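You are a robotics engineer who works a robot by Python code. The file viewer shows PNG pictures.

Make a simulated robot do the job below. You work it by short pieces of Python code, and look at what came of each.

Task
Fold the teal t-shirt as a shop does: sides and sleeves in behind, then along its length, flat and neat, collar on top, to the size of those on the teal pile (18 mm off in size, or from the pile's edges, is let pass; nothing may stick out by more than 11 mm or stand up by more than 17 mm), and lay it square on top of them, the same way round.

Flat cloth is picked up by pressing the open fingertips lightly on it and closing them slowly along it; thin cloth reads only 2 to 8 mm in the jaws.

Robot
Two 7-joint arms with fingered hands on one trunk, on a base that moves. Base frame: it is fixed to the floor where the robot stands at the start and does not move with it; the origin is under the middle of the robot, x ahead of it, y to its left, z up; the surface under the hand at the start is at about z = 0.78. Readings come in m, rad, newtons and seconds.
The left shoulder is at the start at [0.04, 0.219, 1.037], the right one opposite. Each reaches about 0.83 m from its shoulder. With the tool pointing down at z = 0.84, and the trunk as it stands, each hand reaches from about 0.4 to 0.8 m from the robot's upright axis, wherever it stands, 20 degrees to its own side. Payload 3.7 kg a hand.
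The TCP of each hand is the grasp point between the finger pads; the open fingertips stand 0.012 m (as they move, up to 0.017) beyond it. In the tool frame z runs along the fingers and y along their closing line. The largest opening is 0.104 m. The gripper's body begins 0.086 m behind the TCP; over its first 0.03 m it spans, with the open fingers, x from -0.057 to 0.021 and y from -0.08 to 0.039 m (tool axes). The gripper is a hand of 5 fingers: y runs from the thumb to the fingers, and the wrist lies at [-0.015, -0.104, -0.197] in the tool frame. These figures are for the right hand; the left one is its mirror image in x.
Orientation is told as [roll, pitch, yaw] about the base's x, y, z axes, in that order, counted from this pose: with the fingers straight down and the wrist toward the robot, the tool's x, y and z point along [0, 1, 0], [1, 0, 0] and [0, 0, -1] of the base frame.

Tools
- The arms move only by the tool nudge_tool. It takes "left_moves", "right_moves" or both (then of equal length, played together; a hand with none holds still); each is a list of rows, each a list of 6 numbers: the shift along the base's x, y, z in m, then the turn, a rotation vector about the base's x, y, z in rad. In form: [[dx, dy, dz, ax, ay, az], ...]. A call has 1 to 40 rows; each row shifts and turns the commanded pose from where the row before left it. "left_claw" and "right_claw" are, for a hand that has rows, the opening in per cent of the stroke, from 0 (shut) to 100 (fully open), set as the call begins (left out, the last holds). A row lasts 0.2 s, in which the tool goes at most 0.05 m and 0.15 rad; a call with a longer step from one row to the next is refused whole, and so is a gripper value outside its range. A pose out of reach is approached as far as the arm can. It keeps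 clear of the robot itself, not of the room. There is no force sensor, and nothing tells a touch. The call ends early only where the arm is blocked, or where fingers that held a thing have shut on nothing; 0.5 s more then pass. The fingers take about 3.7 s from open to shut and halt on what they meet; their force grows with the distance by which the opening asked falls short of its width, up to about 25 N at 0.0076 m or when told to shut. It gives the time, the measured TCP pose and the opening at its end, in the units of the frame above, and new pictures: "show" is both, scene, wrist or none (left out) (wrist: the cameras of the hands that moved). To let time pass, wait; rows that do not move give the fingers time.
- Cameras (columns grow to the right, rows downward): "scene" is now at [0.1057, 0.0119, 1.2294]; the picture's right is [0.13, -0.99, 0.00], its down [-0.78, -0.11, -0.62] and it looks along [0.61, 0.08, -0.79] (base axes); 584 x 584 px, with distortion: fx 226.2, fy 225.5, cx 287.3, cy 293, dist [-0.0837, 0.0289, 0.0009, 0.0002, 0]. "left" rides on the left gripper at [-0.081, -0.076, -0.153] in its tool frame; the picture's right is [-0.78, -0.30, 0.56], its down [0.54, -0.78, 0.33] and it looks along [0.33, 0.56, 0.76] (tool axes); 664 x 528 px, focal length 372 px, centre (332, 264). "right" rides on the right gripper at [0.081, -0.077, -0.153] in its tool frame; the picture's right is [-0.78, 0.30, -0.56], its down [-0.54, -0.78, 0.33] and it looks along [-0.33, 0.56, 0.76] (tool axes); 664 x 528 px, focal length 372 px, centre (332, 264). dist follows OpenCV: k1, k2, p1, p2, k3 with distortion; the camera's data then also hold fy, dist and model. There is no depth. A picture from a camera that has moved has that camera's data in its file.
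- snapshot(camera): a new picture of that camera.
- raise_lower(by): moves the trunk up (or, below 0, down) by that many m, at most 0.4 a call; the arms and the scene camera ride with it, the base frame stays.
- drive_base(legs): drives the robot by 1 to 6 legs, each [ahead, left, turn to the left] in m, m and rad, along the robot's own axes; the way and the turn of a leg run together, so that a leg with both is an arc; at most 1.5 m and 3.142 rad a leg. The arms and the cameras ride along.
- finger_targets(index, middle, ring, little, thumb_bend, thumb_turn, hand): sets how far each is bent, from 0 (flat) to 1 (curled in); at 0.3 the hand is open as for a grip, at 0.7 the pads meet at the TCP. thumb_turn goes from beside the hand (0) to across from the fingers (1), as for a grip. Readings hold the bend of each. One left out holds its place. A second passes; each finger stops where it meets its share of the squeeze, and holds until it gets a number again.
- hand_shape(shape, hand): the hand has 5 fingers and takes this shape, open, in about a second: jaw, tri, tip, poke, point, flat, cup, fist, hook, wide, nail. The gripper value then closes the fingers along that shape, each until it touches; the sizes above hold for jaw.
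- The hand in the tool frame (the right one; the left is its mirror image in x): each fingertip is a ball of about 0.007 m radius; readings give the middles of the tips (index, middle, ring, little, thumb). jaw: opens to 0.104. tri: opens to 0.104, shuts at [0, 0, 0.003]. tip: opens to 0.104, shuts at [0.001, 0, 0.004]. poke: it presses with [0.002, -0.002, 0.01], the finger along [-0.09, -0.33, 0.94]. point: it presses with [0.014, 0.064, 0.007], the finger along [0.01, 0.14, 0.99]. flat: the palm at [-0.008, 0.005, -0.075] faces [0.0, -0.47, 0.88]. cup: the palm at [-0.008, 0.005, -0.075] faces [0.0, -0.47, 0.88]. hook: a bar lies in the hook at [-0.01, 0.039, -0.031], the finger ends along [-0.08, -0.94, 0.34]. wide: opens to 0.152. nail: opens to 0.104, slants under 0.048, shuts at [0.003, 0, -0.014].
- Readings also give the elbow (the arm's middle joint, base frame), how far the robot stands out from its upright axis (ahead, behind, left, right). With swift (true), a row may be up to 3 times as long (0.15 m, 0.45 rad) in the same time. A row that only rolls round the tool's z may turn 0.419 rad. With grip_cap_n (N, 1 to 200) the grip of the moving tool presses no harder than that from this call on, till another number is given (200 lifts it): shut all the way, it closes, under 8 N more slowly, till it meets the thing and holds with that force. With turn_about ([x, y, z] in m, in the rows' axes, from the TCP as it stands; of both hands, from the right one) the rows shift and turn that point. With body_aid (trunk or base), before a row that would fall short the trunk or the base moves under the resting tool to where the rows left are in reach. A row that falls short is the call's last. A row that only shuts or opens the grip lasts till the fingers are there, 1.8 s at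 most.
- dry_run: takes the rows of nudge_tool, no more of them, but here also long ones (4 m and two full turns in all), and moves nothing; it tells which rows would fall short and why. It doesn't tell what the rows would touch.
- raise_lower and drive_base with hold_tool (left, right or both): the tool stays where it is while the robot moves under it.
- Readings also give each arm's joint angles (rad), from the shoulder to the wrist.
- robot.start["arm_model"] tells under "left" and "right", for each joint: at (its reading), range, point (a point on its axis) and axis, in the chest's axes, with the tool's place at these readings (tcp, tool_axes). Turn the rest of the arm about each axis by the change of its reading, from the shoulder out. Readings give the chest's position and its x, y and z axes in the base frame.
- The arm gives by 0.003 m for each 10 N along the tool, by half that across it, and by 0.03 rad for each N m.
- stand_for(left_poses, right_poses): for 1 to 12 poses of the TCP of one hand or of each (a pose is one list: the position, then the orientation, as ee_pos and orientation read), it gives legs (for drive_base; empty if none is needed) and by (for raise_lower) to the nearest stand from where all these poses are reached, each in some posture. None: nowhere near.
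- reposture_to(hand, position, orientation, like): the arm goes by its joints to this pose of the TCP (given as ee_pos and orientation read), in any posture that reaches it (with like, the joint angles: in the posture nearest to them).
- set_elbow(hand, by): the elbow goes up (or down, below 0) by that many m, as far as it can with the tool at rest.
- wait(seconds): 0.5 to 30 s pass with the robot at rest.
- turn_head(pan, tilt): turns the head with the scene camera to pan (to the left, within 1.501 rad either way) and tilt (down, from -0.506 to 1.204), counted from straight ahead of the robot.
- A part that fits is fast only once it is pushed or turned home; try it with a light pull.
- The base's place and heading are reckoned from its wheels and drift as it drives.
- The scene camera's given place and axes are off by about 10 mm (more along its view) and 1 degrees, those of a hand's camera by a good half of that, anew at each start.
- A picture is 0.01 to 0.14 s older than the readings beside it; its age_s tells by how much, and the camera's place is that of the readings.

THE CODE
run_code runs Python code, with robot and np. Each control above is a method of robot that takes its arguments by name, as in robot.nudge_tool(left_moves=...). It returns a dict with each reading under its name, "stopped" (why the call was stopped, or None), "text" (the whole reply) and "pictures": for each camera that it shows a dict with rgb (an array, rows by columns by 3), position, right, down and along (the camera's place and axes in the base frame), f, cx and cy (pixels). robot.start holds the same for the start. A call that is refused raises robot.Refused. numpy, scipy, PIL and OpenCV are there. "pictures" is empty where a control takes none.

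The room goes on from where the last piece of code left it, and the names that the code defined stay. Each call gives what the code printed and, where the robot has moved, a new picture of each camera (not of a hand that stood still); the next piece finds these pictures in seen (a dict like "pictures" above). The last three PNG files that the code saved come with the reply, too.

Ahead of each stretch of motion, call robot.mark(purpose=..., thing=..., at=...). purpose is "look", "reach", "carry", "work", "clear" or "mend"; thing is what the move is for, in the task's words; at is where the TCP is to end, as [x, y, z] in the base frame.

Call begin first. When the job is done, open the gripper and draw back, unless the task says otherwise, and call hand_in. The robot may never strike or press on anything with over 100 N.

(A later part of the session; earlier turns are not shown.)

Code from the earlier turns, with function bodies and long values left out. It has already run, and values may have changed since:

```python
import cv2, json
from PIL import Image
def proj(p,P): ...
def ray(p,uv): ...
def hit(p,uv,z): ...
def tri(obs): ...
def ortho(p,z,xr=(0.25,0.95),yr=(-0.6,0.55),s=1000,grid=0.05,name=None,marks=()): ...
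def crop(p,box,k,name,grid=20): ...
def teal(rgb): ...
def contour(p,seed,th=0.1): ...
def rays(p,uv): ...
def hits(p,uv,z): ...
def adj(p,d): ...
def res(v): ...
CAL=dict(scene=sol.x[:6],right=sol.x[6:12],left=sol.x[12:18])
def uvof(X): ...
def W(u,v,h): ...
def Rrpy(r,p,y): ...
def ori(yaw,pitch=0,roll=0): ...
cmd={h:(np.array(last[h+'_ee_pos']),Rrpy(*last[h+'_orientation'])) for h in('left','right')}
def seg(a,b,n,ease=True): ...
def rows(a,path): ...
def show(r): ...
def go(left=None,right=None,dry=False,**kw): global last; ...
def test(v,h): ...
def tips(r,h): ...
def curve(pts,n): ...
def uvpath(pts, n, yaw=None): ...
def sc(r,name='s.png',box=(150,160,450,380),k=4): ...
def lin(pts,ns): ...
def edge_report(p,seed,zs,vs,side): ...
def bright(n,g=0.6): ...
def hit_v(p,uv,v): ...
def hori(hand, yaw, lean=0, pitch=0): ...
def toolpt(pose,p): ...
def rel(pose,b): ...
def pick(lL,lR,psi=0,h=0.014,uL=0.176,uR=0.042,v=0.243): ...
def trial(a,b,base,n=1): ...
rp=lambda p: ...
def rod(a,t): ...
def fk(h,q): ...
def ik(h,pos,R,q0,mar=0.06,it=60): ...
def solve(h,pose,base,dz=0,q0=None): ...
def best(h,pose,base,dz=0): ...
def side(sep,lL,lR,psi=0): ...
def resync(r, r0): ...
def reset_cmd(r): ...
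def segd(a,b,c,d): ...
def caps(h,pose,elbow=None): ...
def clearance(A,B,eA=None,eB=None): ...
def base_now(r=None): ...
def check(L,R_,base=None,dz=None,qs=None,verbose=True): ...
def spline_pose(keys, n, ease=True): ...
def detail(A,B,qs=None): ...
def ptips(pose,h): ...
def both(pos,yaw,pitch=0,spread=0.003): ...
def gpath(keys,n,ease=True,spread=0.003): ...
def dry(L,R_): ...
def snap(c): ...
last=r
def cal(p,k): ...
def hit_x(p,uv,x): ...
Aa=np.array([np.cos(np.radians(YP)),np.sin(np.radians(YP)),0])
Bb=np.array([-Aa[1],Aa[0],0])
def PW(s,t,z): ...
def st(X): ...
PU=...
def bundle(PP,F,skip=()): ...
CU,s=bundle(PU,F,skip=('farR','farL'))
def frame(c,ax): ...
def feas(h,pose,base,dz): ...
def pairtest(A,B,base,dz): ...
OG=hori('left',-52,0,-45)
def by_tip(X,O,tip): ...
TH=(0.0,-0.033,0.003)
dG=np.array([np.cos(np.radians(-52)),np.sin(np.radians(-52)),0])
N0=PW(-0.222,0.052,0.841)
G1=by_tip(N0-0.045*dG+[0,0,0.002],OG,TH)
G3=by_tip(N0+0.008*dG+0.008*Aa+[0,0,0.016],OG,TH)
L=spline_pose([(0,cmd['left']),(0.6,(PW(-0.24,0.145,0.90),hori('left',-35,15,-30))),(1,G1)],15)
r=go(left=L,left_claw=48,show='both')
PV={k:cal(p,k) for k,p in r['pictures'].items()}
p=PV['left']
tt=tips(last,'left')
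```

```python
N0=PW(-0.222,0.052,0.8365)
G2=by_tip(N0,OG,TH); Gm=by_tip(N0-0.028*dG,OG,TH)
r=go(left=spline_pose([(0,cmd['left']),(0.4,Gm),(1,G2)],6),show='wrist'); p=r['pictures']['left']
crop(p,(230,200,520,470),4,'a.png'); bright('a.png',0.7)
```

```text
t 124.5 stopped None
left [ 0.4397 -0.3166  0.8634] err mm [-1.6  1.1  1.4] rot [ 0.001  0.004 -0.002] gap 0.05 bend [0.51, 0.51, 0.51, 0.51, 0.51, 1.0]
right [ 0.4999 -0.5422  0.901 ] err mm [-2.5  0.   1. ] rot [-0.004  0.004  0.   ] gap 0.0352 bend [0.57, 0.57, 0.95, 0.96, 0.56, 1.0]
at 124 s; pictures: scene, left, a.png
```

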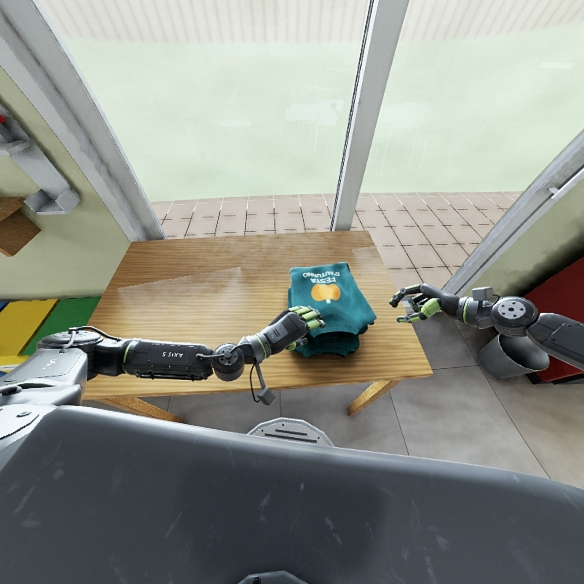

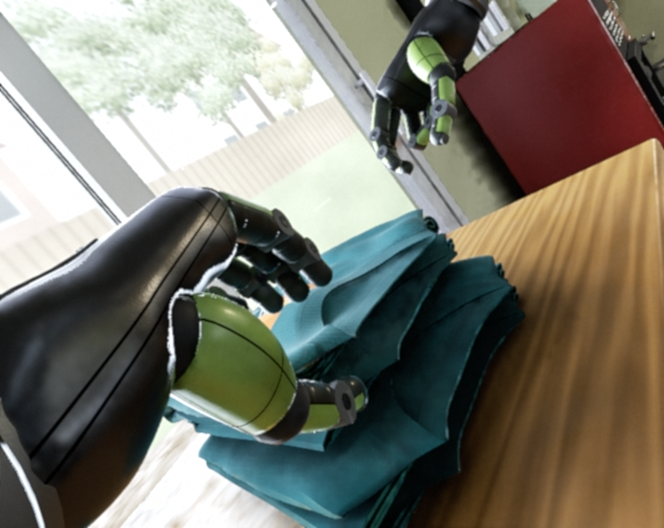

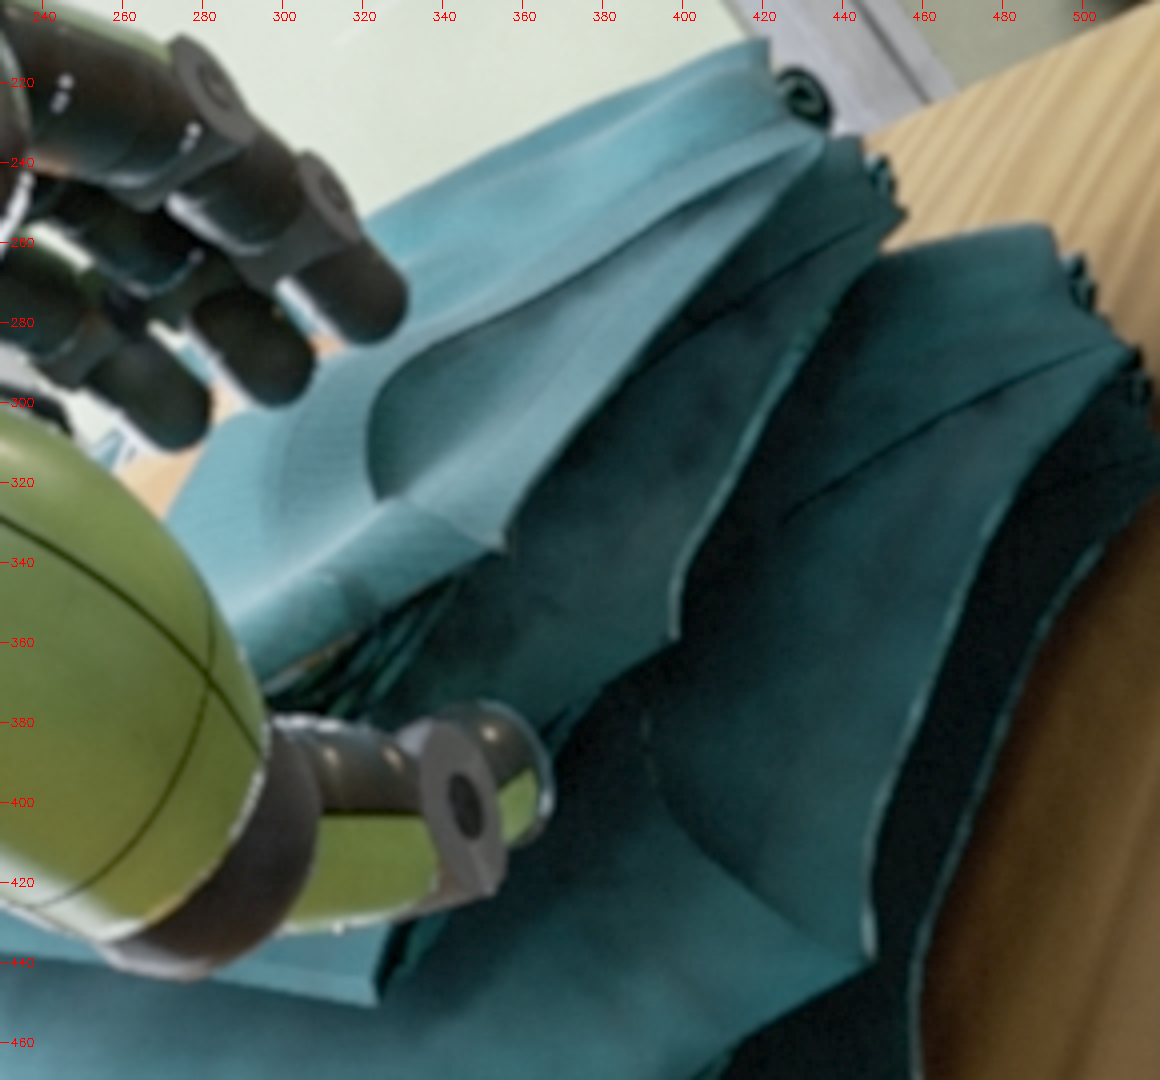

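```python
PX={k:cal(snap(k),k) for k in('right','left','scene')}
crop(PX['right'],(0,110,380,470),3,'a.png'); bright('a.png',0.7)
crop(PX['scene'],(272,252,392,368),9,'c.png',10); bright('c.png',0.7)
```

```text
at 124 s; pictures: a.png, c.png
```

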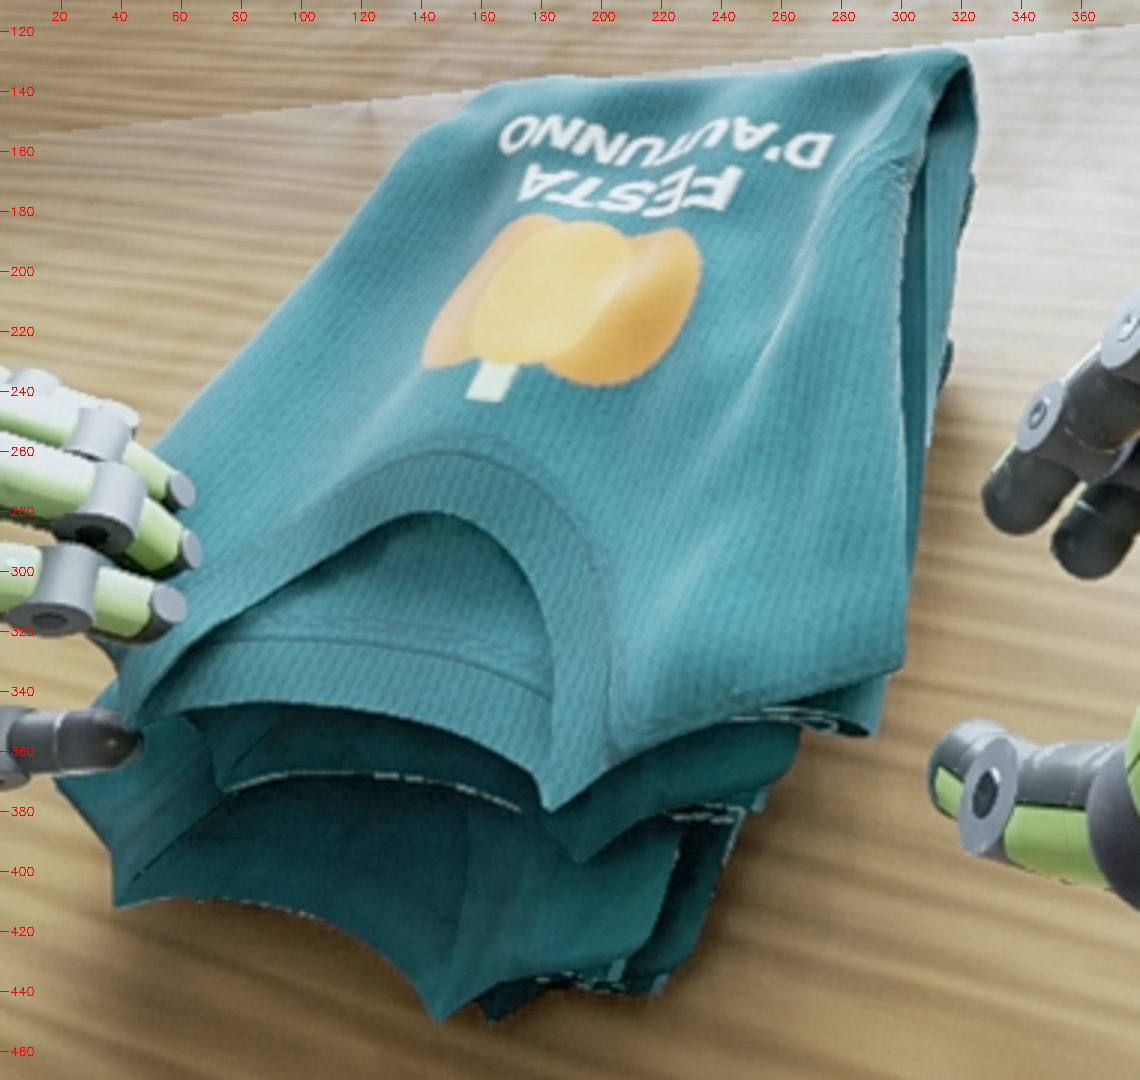

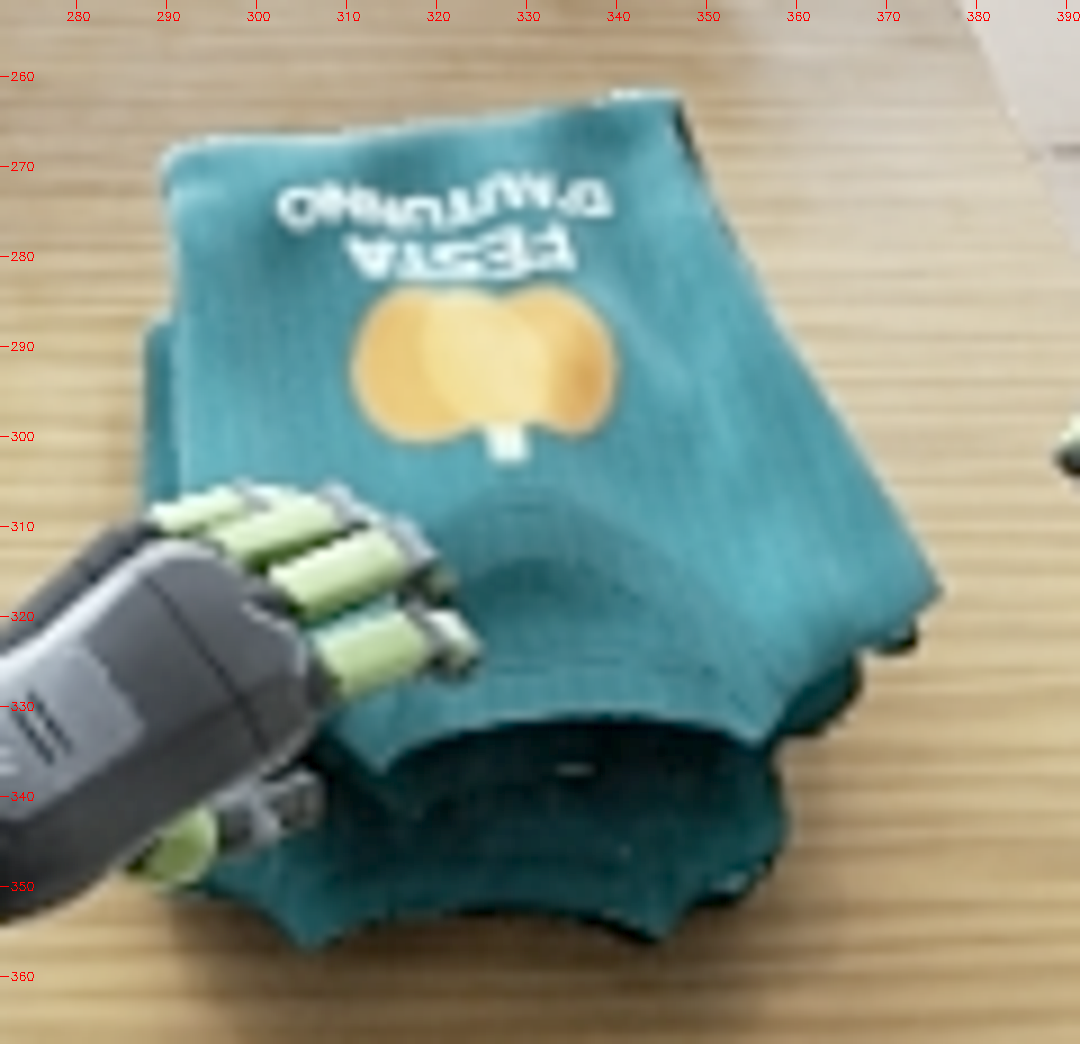

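```python
import inspect
PX={k:snap(k) for k in('scene','left','right')}
Image.fromarray(PX['scene']['rgb']).resize((1168,1168),Image.BICUBIC).save('a.png')
Image.fromarray(PX['left']['rgb']).resize((1328,1056),Image.BICUBIC).save('b.png')
Image.fromarray(PX['right']['rgb']).resize((1328,1056),Image.BICUBIC).save('c.png')
print(cmd['left'][0],cmd['right'][0]); print(last.keys())
```

```text
[ 0.44126092 -0.31765068  0.86195584] [ 0.50237301 -0.542205    0.9       ]
dict_keys(['stopped', 'text', 'time_s', 'left_ee_pos', 'left_orientation', 'left_finger_gap', 'left_shape', 'left_bend', 'left_fingertips', 'left_joint angles', 'left_elbow', 'right_ee_pos', 'right_orientation', 'right_finger_gap', 'right_shape', 'right_bend', 'right_fingertips', 'right_joint angles', 'right_elbow', "left joints allow a turn about the tool's z of", 'trunk travel left (down, up)', 'robot x, y, heading', 'stands out', 'chest position', 'chest axes', 'head pan, tilt', 'pictures'])
at 124 s; pictures: a.png, b.png, c.png
```

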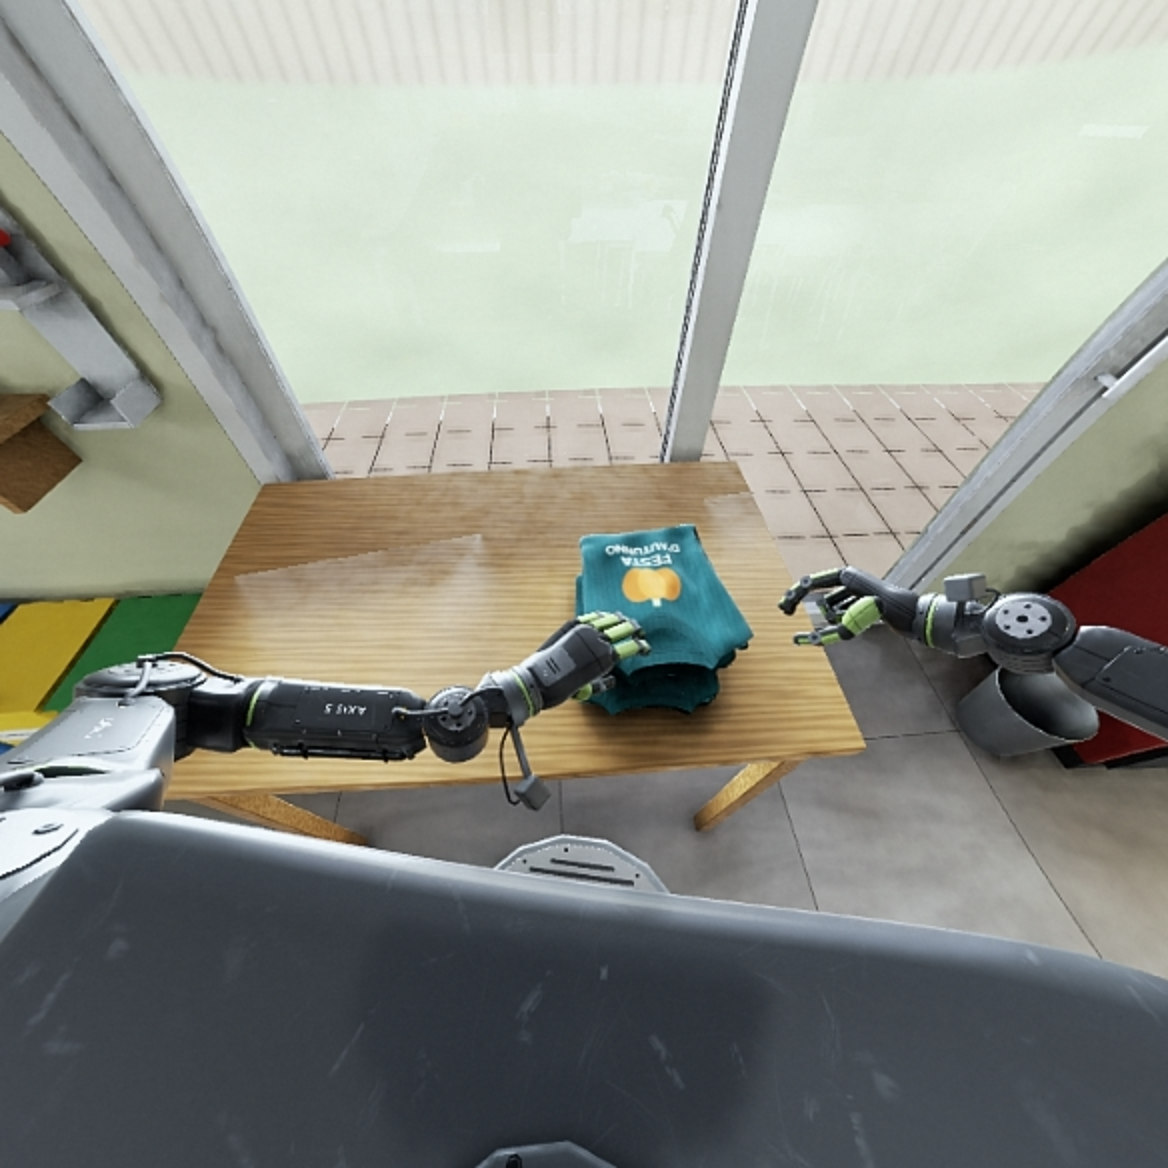

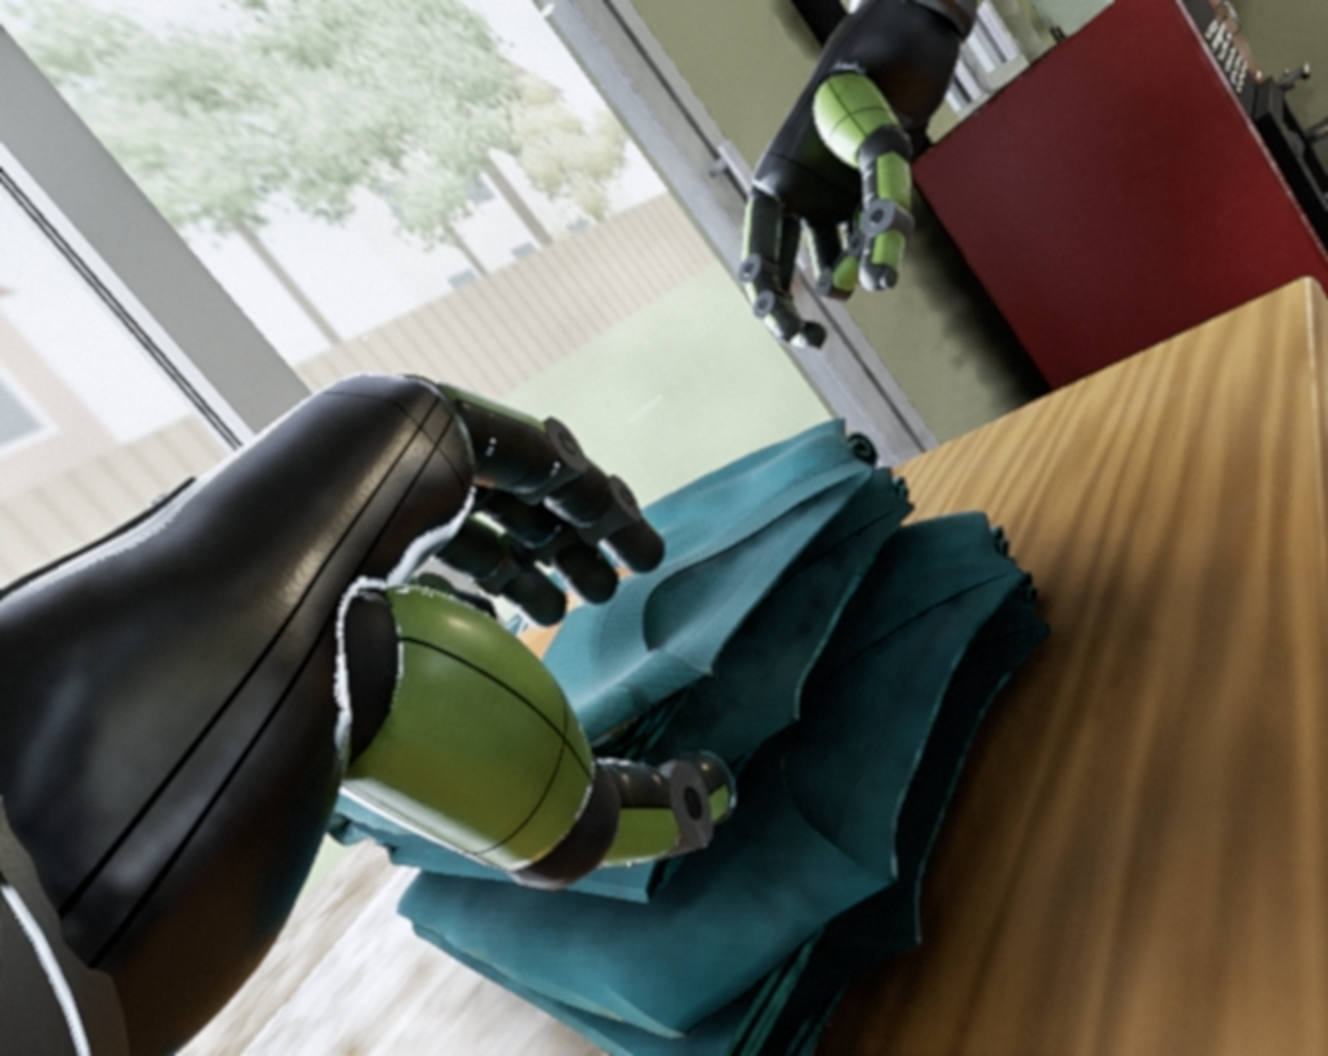

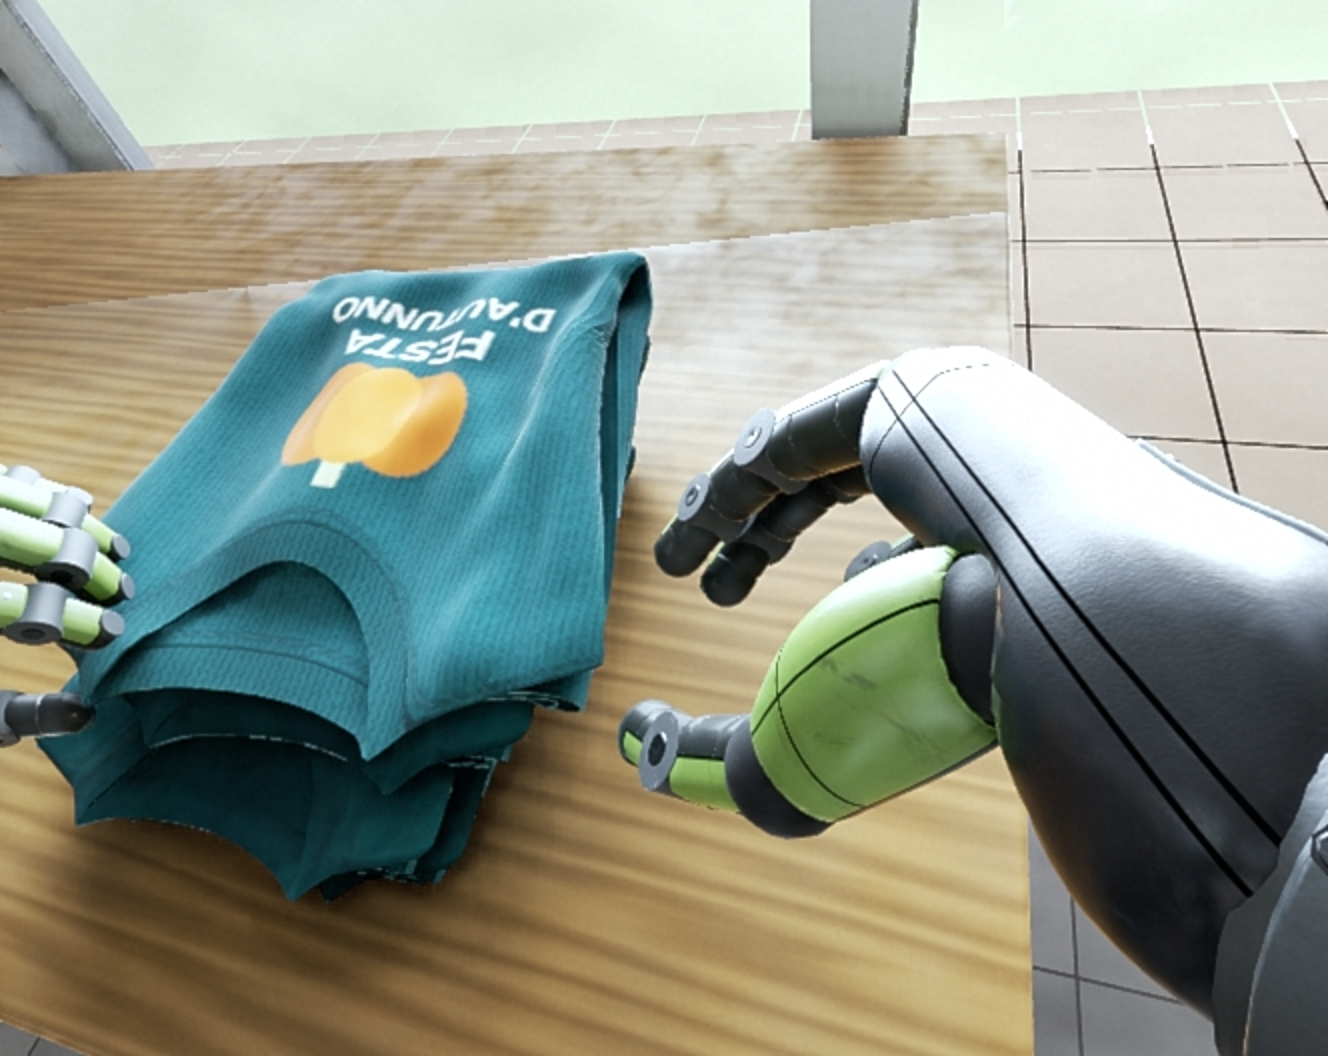

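```python
print(CU.keys(), CAL.keys())
CX={}
CX['right']=dict(CU['right']); CX['right']['rgb']=PX['right']['rgb']
CX['scene']=dict(CU['scene']); CX['scene']['rgb']=PX['scene']['rgb']
for k in('right','scene'): print(k, PX[k]['position']-PU[k]['position'])
crop(PX['left'],(280,180,560,500),4,'a.png'); bright('a.png')
crop(PX['right'],(0,300,320,470),4,'b.png'); bright('b.png')
crop(PX['scene'],(270,250,390,370),9,'c.png',10); bright('c.png')
for n,uv,z in(('pile NL',(73,375),0.828),('pile NR',(192,398),0.831),('pile NL0',(22,395),0.828),('pile NR0',(130,436),0.831)):
    print(n,st(hit(CX['right'],uv,z)).round(4))
```

```text
dict_keys(['scene', 'right', 'left']) dict_keys(['scene', 'right', 'left'])
right [-0.00211536 -0.0056849  -0.00065628]
scene [ 0.00811291  0.00410331 -0.00612958]
pile NL [-0.2167  0.0193]
pile NR [-0.2078 -0.0859]
pile NL0 [-0.2402  0.0496]
pile NR0 [-0.2407 -0.0571]
at 124 s; pictures: a.png, b.png, c.png
```

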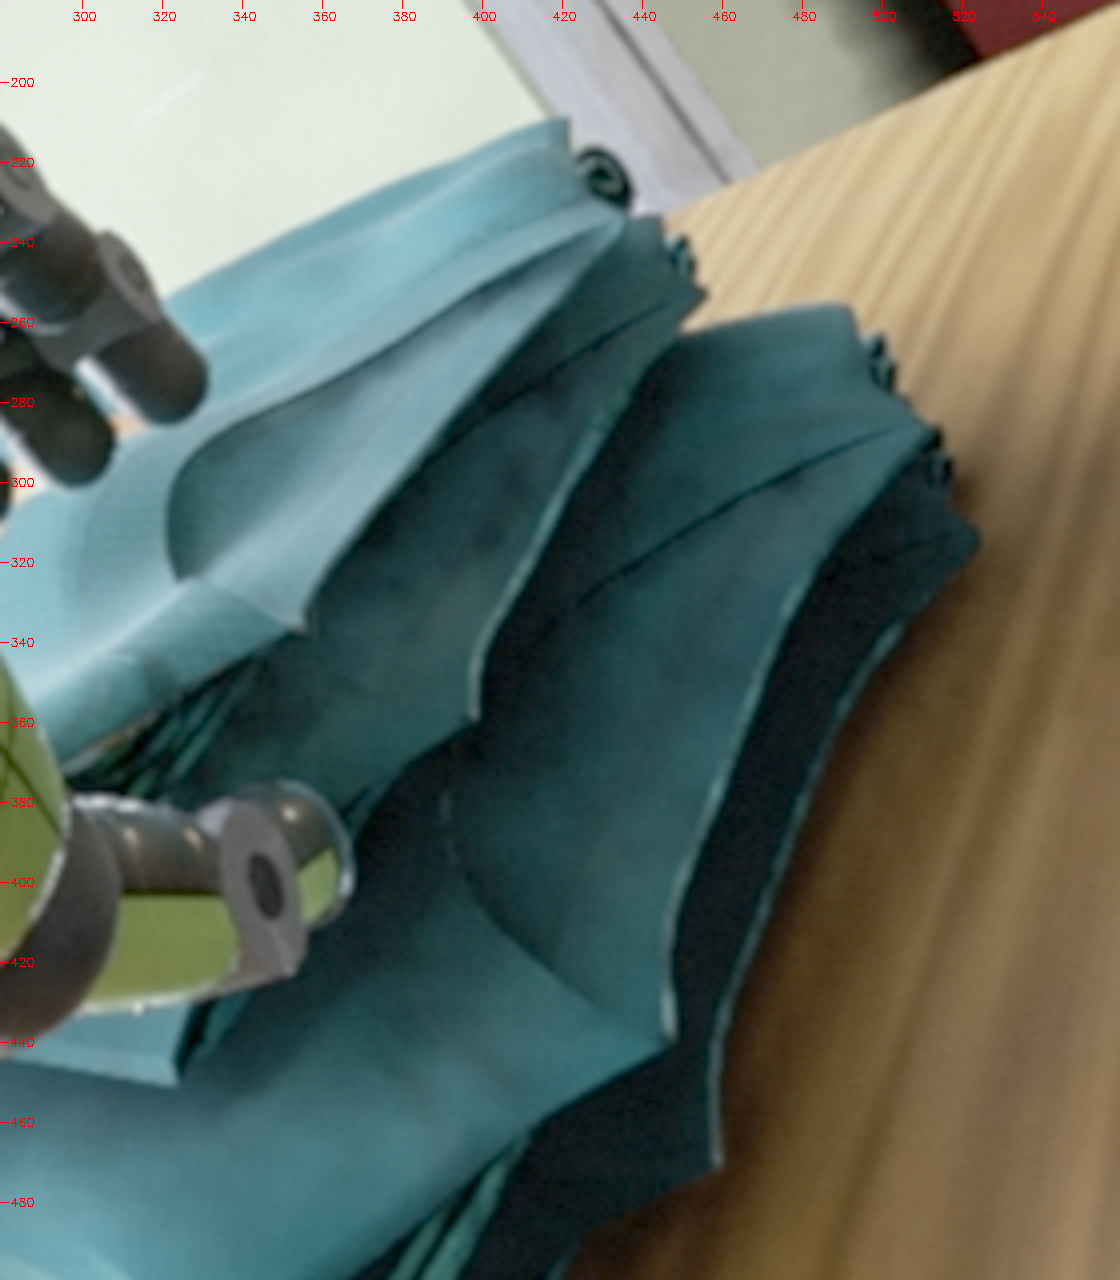

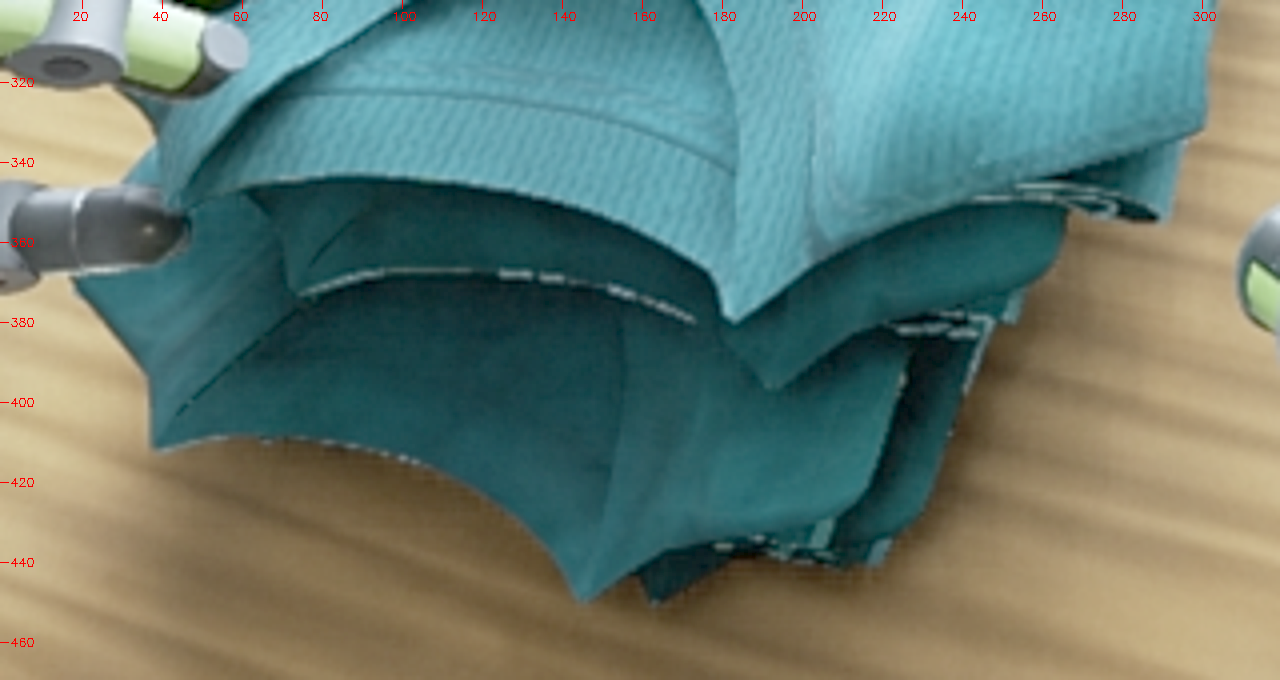

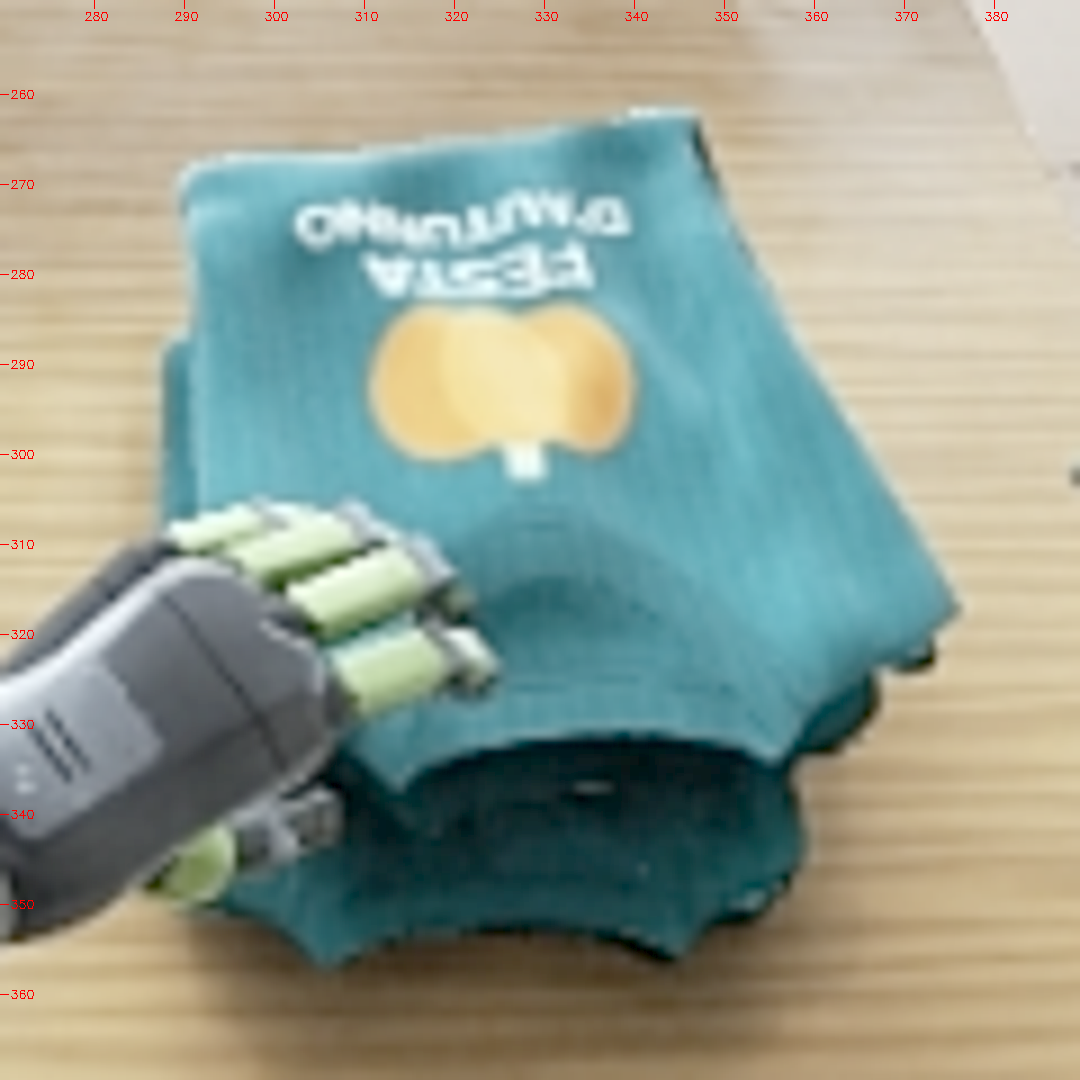

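```python
PP={'scene':cal(PX['scene'],'scene'),'right':cal(PX['right'],'right'),'left':cal(PX['left'],'left')}
F={'myNL':{'left':(355.5,337.5),'right':(43,354),'scene':(314,337.5)},
   'myNR':{'left':(435,234),'right':(182.5,380),'scene':(356,334.5)},
   'p3NL':{'left':(398.5,359.5),'right':(73,375)},
   'p3NR':{'left':(456,253),'right':(192,397)},
   'p2NL':{'left':(447,440),'right':(38,412),'scene':(306,357)},
   'p2NR':{'left':(513,288),'right':(146,450),'scene':(345,356.5)},
   'p1NR':{'left':(524,314),'right':(163,451)},
   'myRsh':{'left':(421,209),'right':(301,331),'scene':(376,317)},
   'myNLin':{'left':(325,325),'right':(66,319)},
   }
CX,s_=bundle(PP,F,skip=('myNLin',))
for n in F:
    X,e=tri([(CX[k],uv) for k,uv in F[n].items()]); print(n,st(X).round(4),round(X[2],4),np.round(np.array(e)*1000,1))
print(s_.x[:18].round(4).reshape(3,6))
T=tips(last,'left'); print(st(T).round(4),T[:,2].round(4))
X,e=tri([(CX['left'],(352,392)),(CX['right'],(37,357)),(CX['scene'],(304.5,340))]); print('thumb',st(X),X[2],e)
for k in CX: print(k,proj(CX[k],T).round(0).tolist())
print(last['text'][:1500])
```

```text
myNL [-0.2153  0.0267] 0.8541 [0.5 0.5 0.7]
myNR [-0.2053 -0.0863] 0.8506 [0.6 0.  0.6]
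p3NL [-0.2196  0.0175] 0.8295 [0.1 0.1]
p3NR [-0.21   -0.0863] 0.8317 [0.2 0.2]
p2NL [-0.2495  0.0458] 0.8093 [0.6 0.4 0.4]
p2NR [-0.2484 -0.0589] 0.8095 [0.4 0.9 1.1]
p1NR [-0.2443 -0.0591] 0.7906 [0.1 0.1]
myRsh [-0.1567 -0.1525] 0.8565 [0.9 0.6 1.4]
myNLin [-0.1899  0.0212] 0.8618 [0.1 0.1]
[[-0.0021  0.0002  0.0004 -0.0008  0.0018 -0.0012]
 [-0.003   0.0006  0.0014 -0.002   0.002   0.0036]
 [ 0.0051 -0.0008 -0.0018  0.0043 -0.0002 -0.    ]]
[[-0.2031  0.0111]
 [-0.1885  0.0197]
 [-0.1763  0.0307]
 [-0.1665  0.0454]
 [-0.2235  0.0526]] [0.8831 0.8833 0.8864 0.896  0.8377]
thumb [-0.21587345  0.04889229] 0.839125038628562 [0.0009228552780155695, 0.0008946373048279515, 0.0017000462580600009]
scene [[321.0, 328.0], [317.0, 323.0], [312.0, 318.0], [307.0, 313.0], [304.0, 343.0]]
right [[40.0, 323.0], [47.0, 302.0], [45.0, 283.0], [30.0, 261.0], [28.0, 365.0]]
left [[326.0, 279.0], [302.0, 294.0], [276.0, 306.0], [239.0, 313.0], [358.0, 401.0]]
time_s: 124.5
left_ee_pos: [0.4397, -0.3166, 0.8634]
left_orientation: [-0.004, -0.782, -0.907]
left_finger_gap: 0.05
left_shape: jaw
left_bend: [0.51, 0.51, 0.51, 0.51, 0.51, 1.0]
left_fingertips: [[-0.0057, 0.0317, 0.0038], [0.0112, 0.0324, 0.0041], [0.0274, 0.0327, 0.0], [0.0436, 0.0345, -0.0119], [-0.0003, -0.0328, 0.0036]]
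left_joint angles: [0.67, 0.784, -1.559, 2.128, -0.883, -0.553, 1.667]
left_elbow: [0.2791, 0.145, 0.995]
right_ee_pos: [0.4999, -0.5422, 0.901]
right_orientation: [0.782, 0.004, 0.091]
right_finger_gap: 0.0352
right_shape: tri
right_bend: [0.57, 0.57, 0.95, 0.96, 0.56, 1.0]
right_fingertips: [[0.0087, 0.0241, 0.0036], [-0.008, 0.0244, 0.0042], [-0.0254, -0.0074, -0.0562], [-0.0368, -0.0072, -0.0622], [-0.0002, -0.0251, 0.0026]]
right_joint angles: [1.11, 1.361, -1.545, 1.84, 2.246, -0.398, -0.044]
right_elbow: [0.1589, -0.8039, 1.1448]
left joints allow a turn about the tool's z of: [4.887, -2.443]
trunk travel left (down, up): [-0.419, 0.053]
robot x, y, heading: [0.0705, -0.2762, -0.048]
stands out: [0.51, 0.33, 0.49, 0.59]
chest position: [0.0697, -0.2748, 1.1817]
chest axes: [[0.9987, -0.0507, -0.001], [0.0507, 0.9987, 0.001], [0.0009, -0.001, 1.0]]
head pan, tilt: [0.134, 0.902]
at 124 s; pictures: none, as the robot has not moved
```

```python
im=np.array(Image.fromarray(PX['left']['rgb'][300:420,270:410]).resize((1260,1080),Image.BICUBIC)); im=(255*(im/255.)**0.5).astype(np.uint8)
def P2(X): q=proj(CX['left'],X); return (int((q[0]-270+.5)*9),int((q[1]-300+.5)*9))
for s in(-0.21,-0.20,-0.19,-0.18,-0.17):
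    cv2.line(im,P2(PW(s,0.0,0.845)),P2(PW(s,0.08,0.845)),(255,0,0),1); cv2.putText(im,str(s),P2(PW(s,0.0,0.845)),0,0.5,(255,0,0),1)
for t in(0.02,0.04,0.06): cv2.line(im,P2(PW(-0.21,t,0.845)),P2(PW(-0.17,t,0.845)),(255,255,0),1); cv2.putText(im,str(t),P2(PW(-0.21,t,0.845)),0,0.5,(255,255,0),1)
Image.fromarray(im).save('a.png')
for uv in((355,337),(330,352),(310,362),(296,370)): print(uv,[st(hit(CX['left'],uv,z)).round(3) for z in(0.853,0.858)])
for k in PU: print(k,PU[k]['position'])
Image.fromarray(PU['left']['rgb']).resize((1328,1056),Image.BICUBIC).save('b.png'); bright('b.png')
```

```text
(355, 337) [array([-0.212,  0.025]), array([-0.224,  0.033])]
(330, 352) [array([-0.199,  0.034]), array([-0.212,  0.041])]
(310, 362) [array([-0.186,  0.04 ]), array([-0.2  ,  0.047])]
(296, 370) [array([-0.177,  0.046]), array([-0.191,  0.052])]
scene [ 0.16618709 -0.27300331  1.38072958]
right [ 0.43101536 -0.5934151   1.06745628]
left [ 0.38475086 -0.11520025  1.06859034]
at 124 s; pictures: a.png, b.png
```

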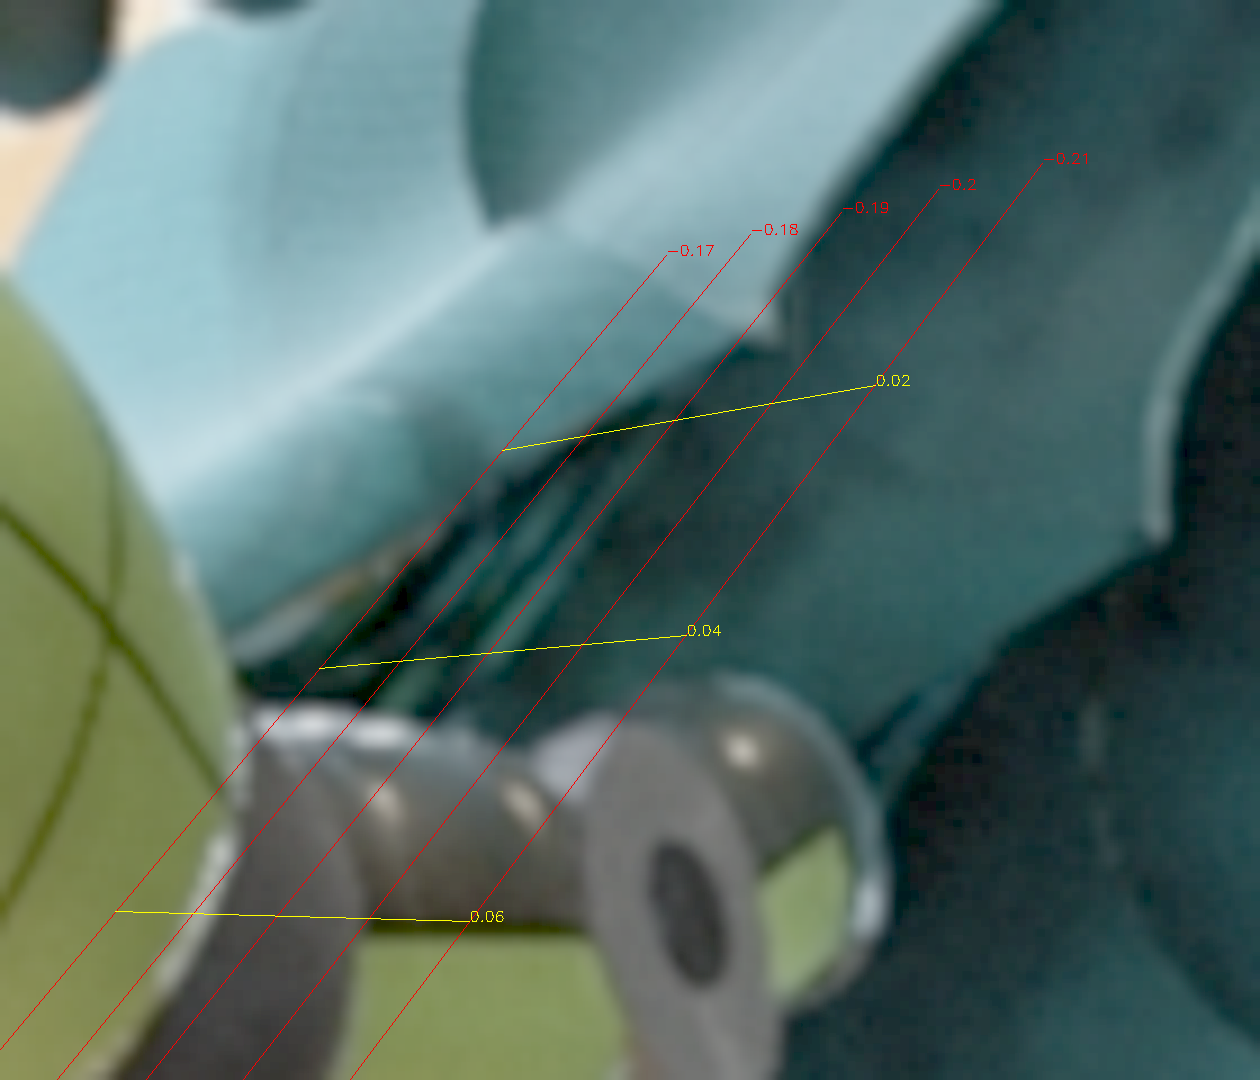

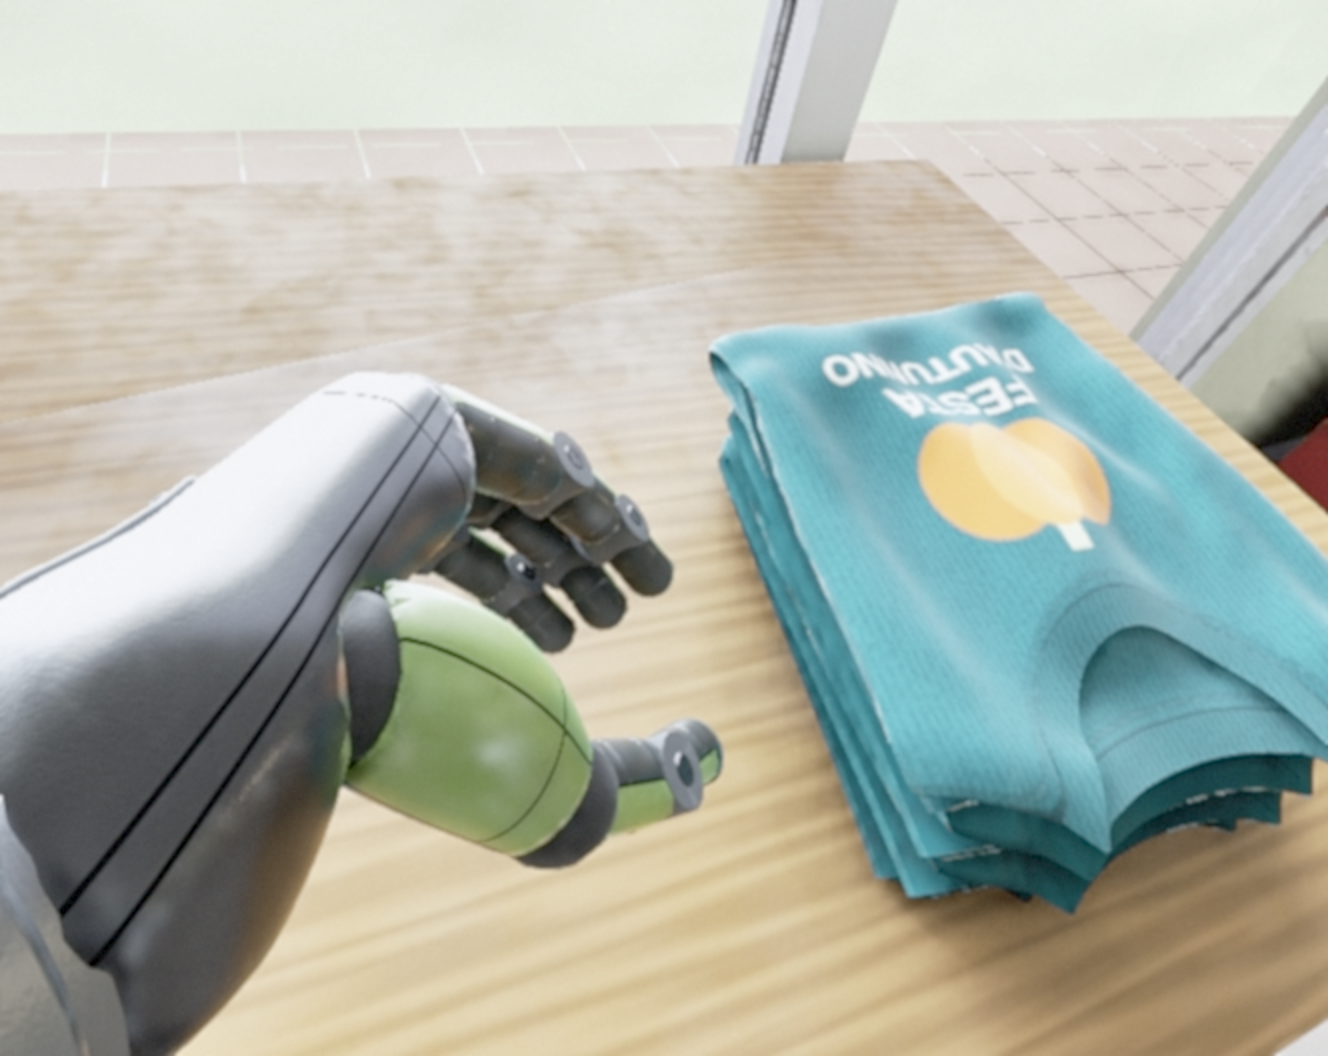

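```python
c0=cmd['left'][0].copy(); th0=np.array([-0.216,0.049,0.839])
def thp(s,t,z): d=np.array([s,t,z])-th0; return (c0+d[0]*Aa+d[1]*Bb+np.array([0,0,d[2]]),cmd['left'][1])
L=[thp(*x) for x in((-0.2185,0.045,0.841),(-0.2195,0.036,0.844),(-0.218,0.028,0.8465),(-0.214,0.026,0.848),(-0.208,0.026,0.849),(-0.203,0.026,0.8495),(-0.200,0.026,0.850))]
robot.mark(purpose='mend',thing='teal t-shirt (lies too wide): take its neck to open it out',at=[float(x) for x in L[-1][0]])
r=go(left=L,show='both')
PX2={k:snap(k) for k in('scene','left','right')}
crop(PX2['left'],(240,180,560,500),4,'a.png'); bright('a.png')
crop(PX2['right'],(0,260,320,470),4,'b.png'); bright('b.png')
crop(PX2['scene'],(270,250,390,370),9,'c.png',10); bright('c.png')
```

```text
t 126.3 stopped None
left [ 0.4578 -0.3385  0.8743] err mm [-1.5  0.6  1.3] rot [ 0.001  0.004 -0.002] gap 0.05 bend [0.51, 0.51, 0.51, 0.51, 0.51, 1.0]
right [ 0.4999 -0.5422  0.9009] err mm [-2.5  0.   0.9] rot [-0.004  0.004  0.   ] gap 0.0352 bend [0.57, 0.57, 0.95, 0.96, 0.56, 1.0]
at 126 s; pictures: scene, left, a.png, b.png, c.png
```

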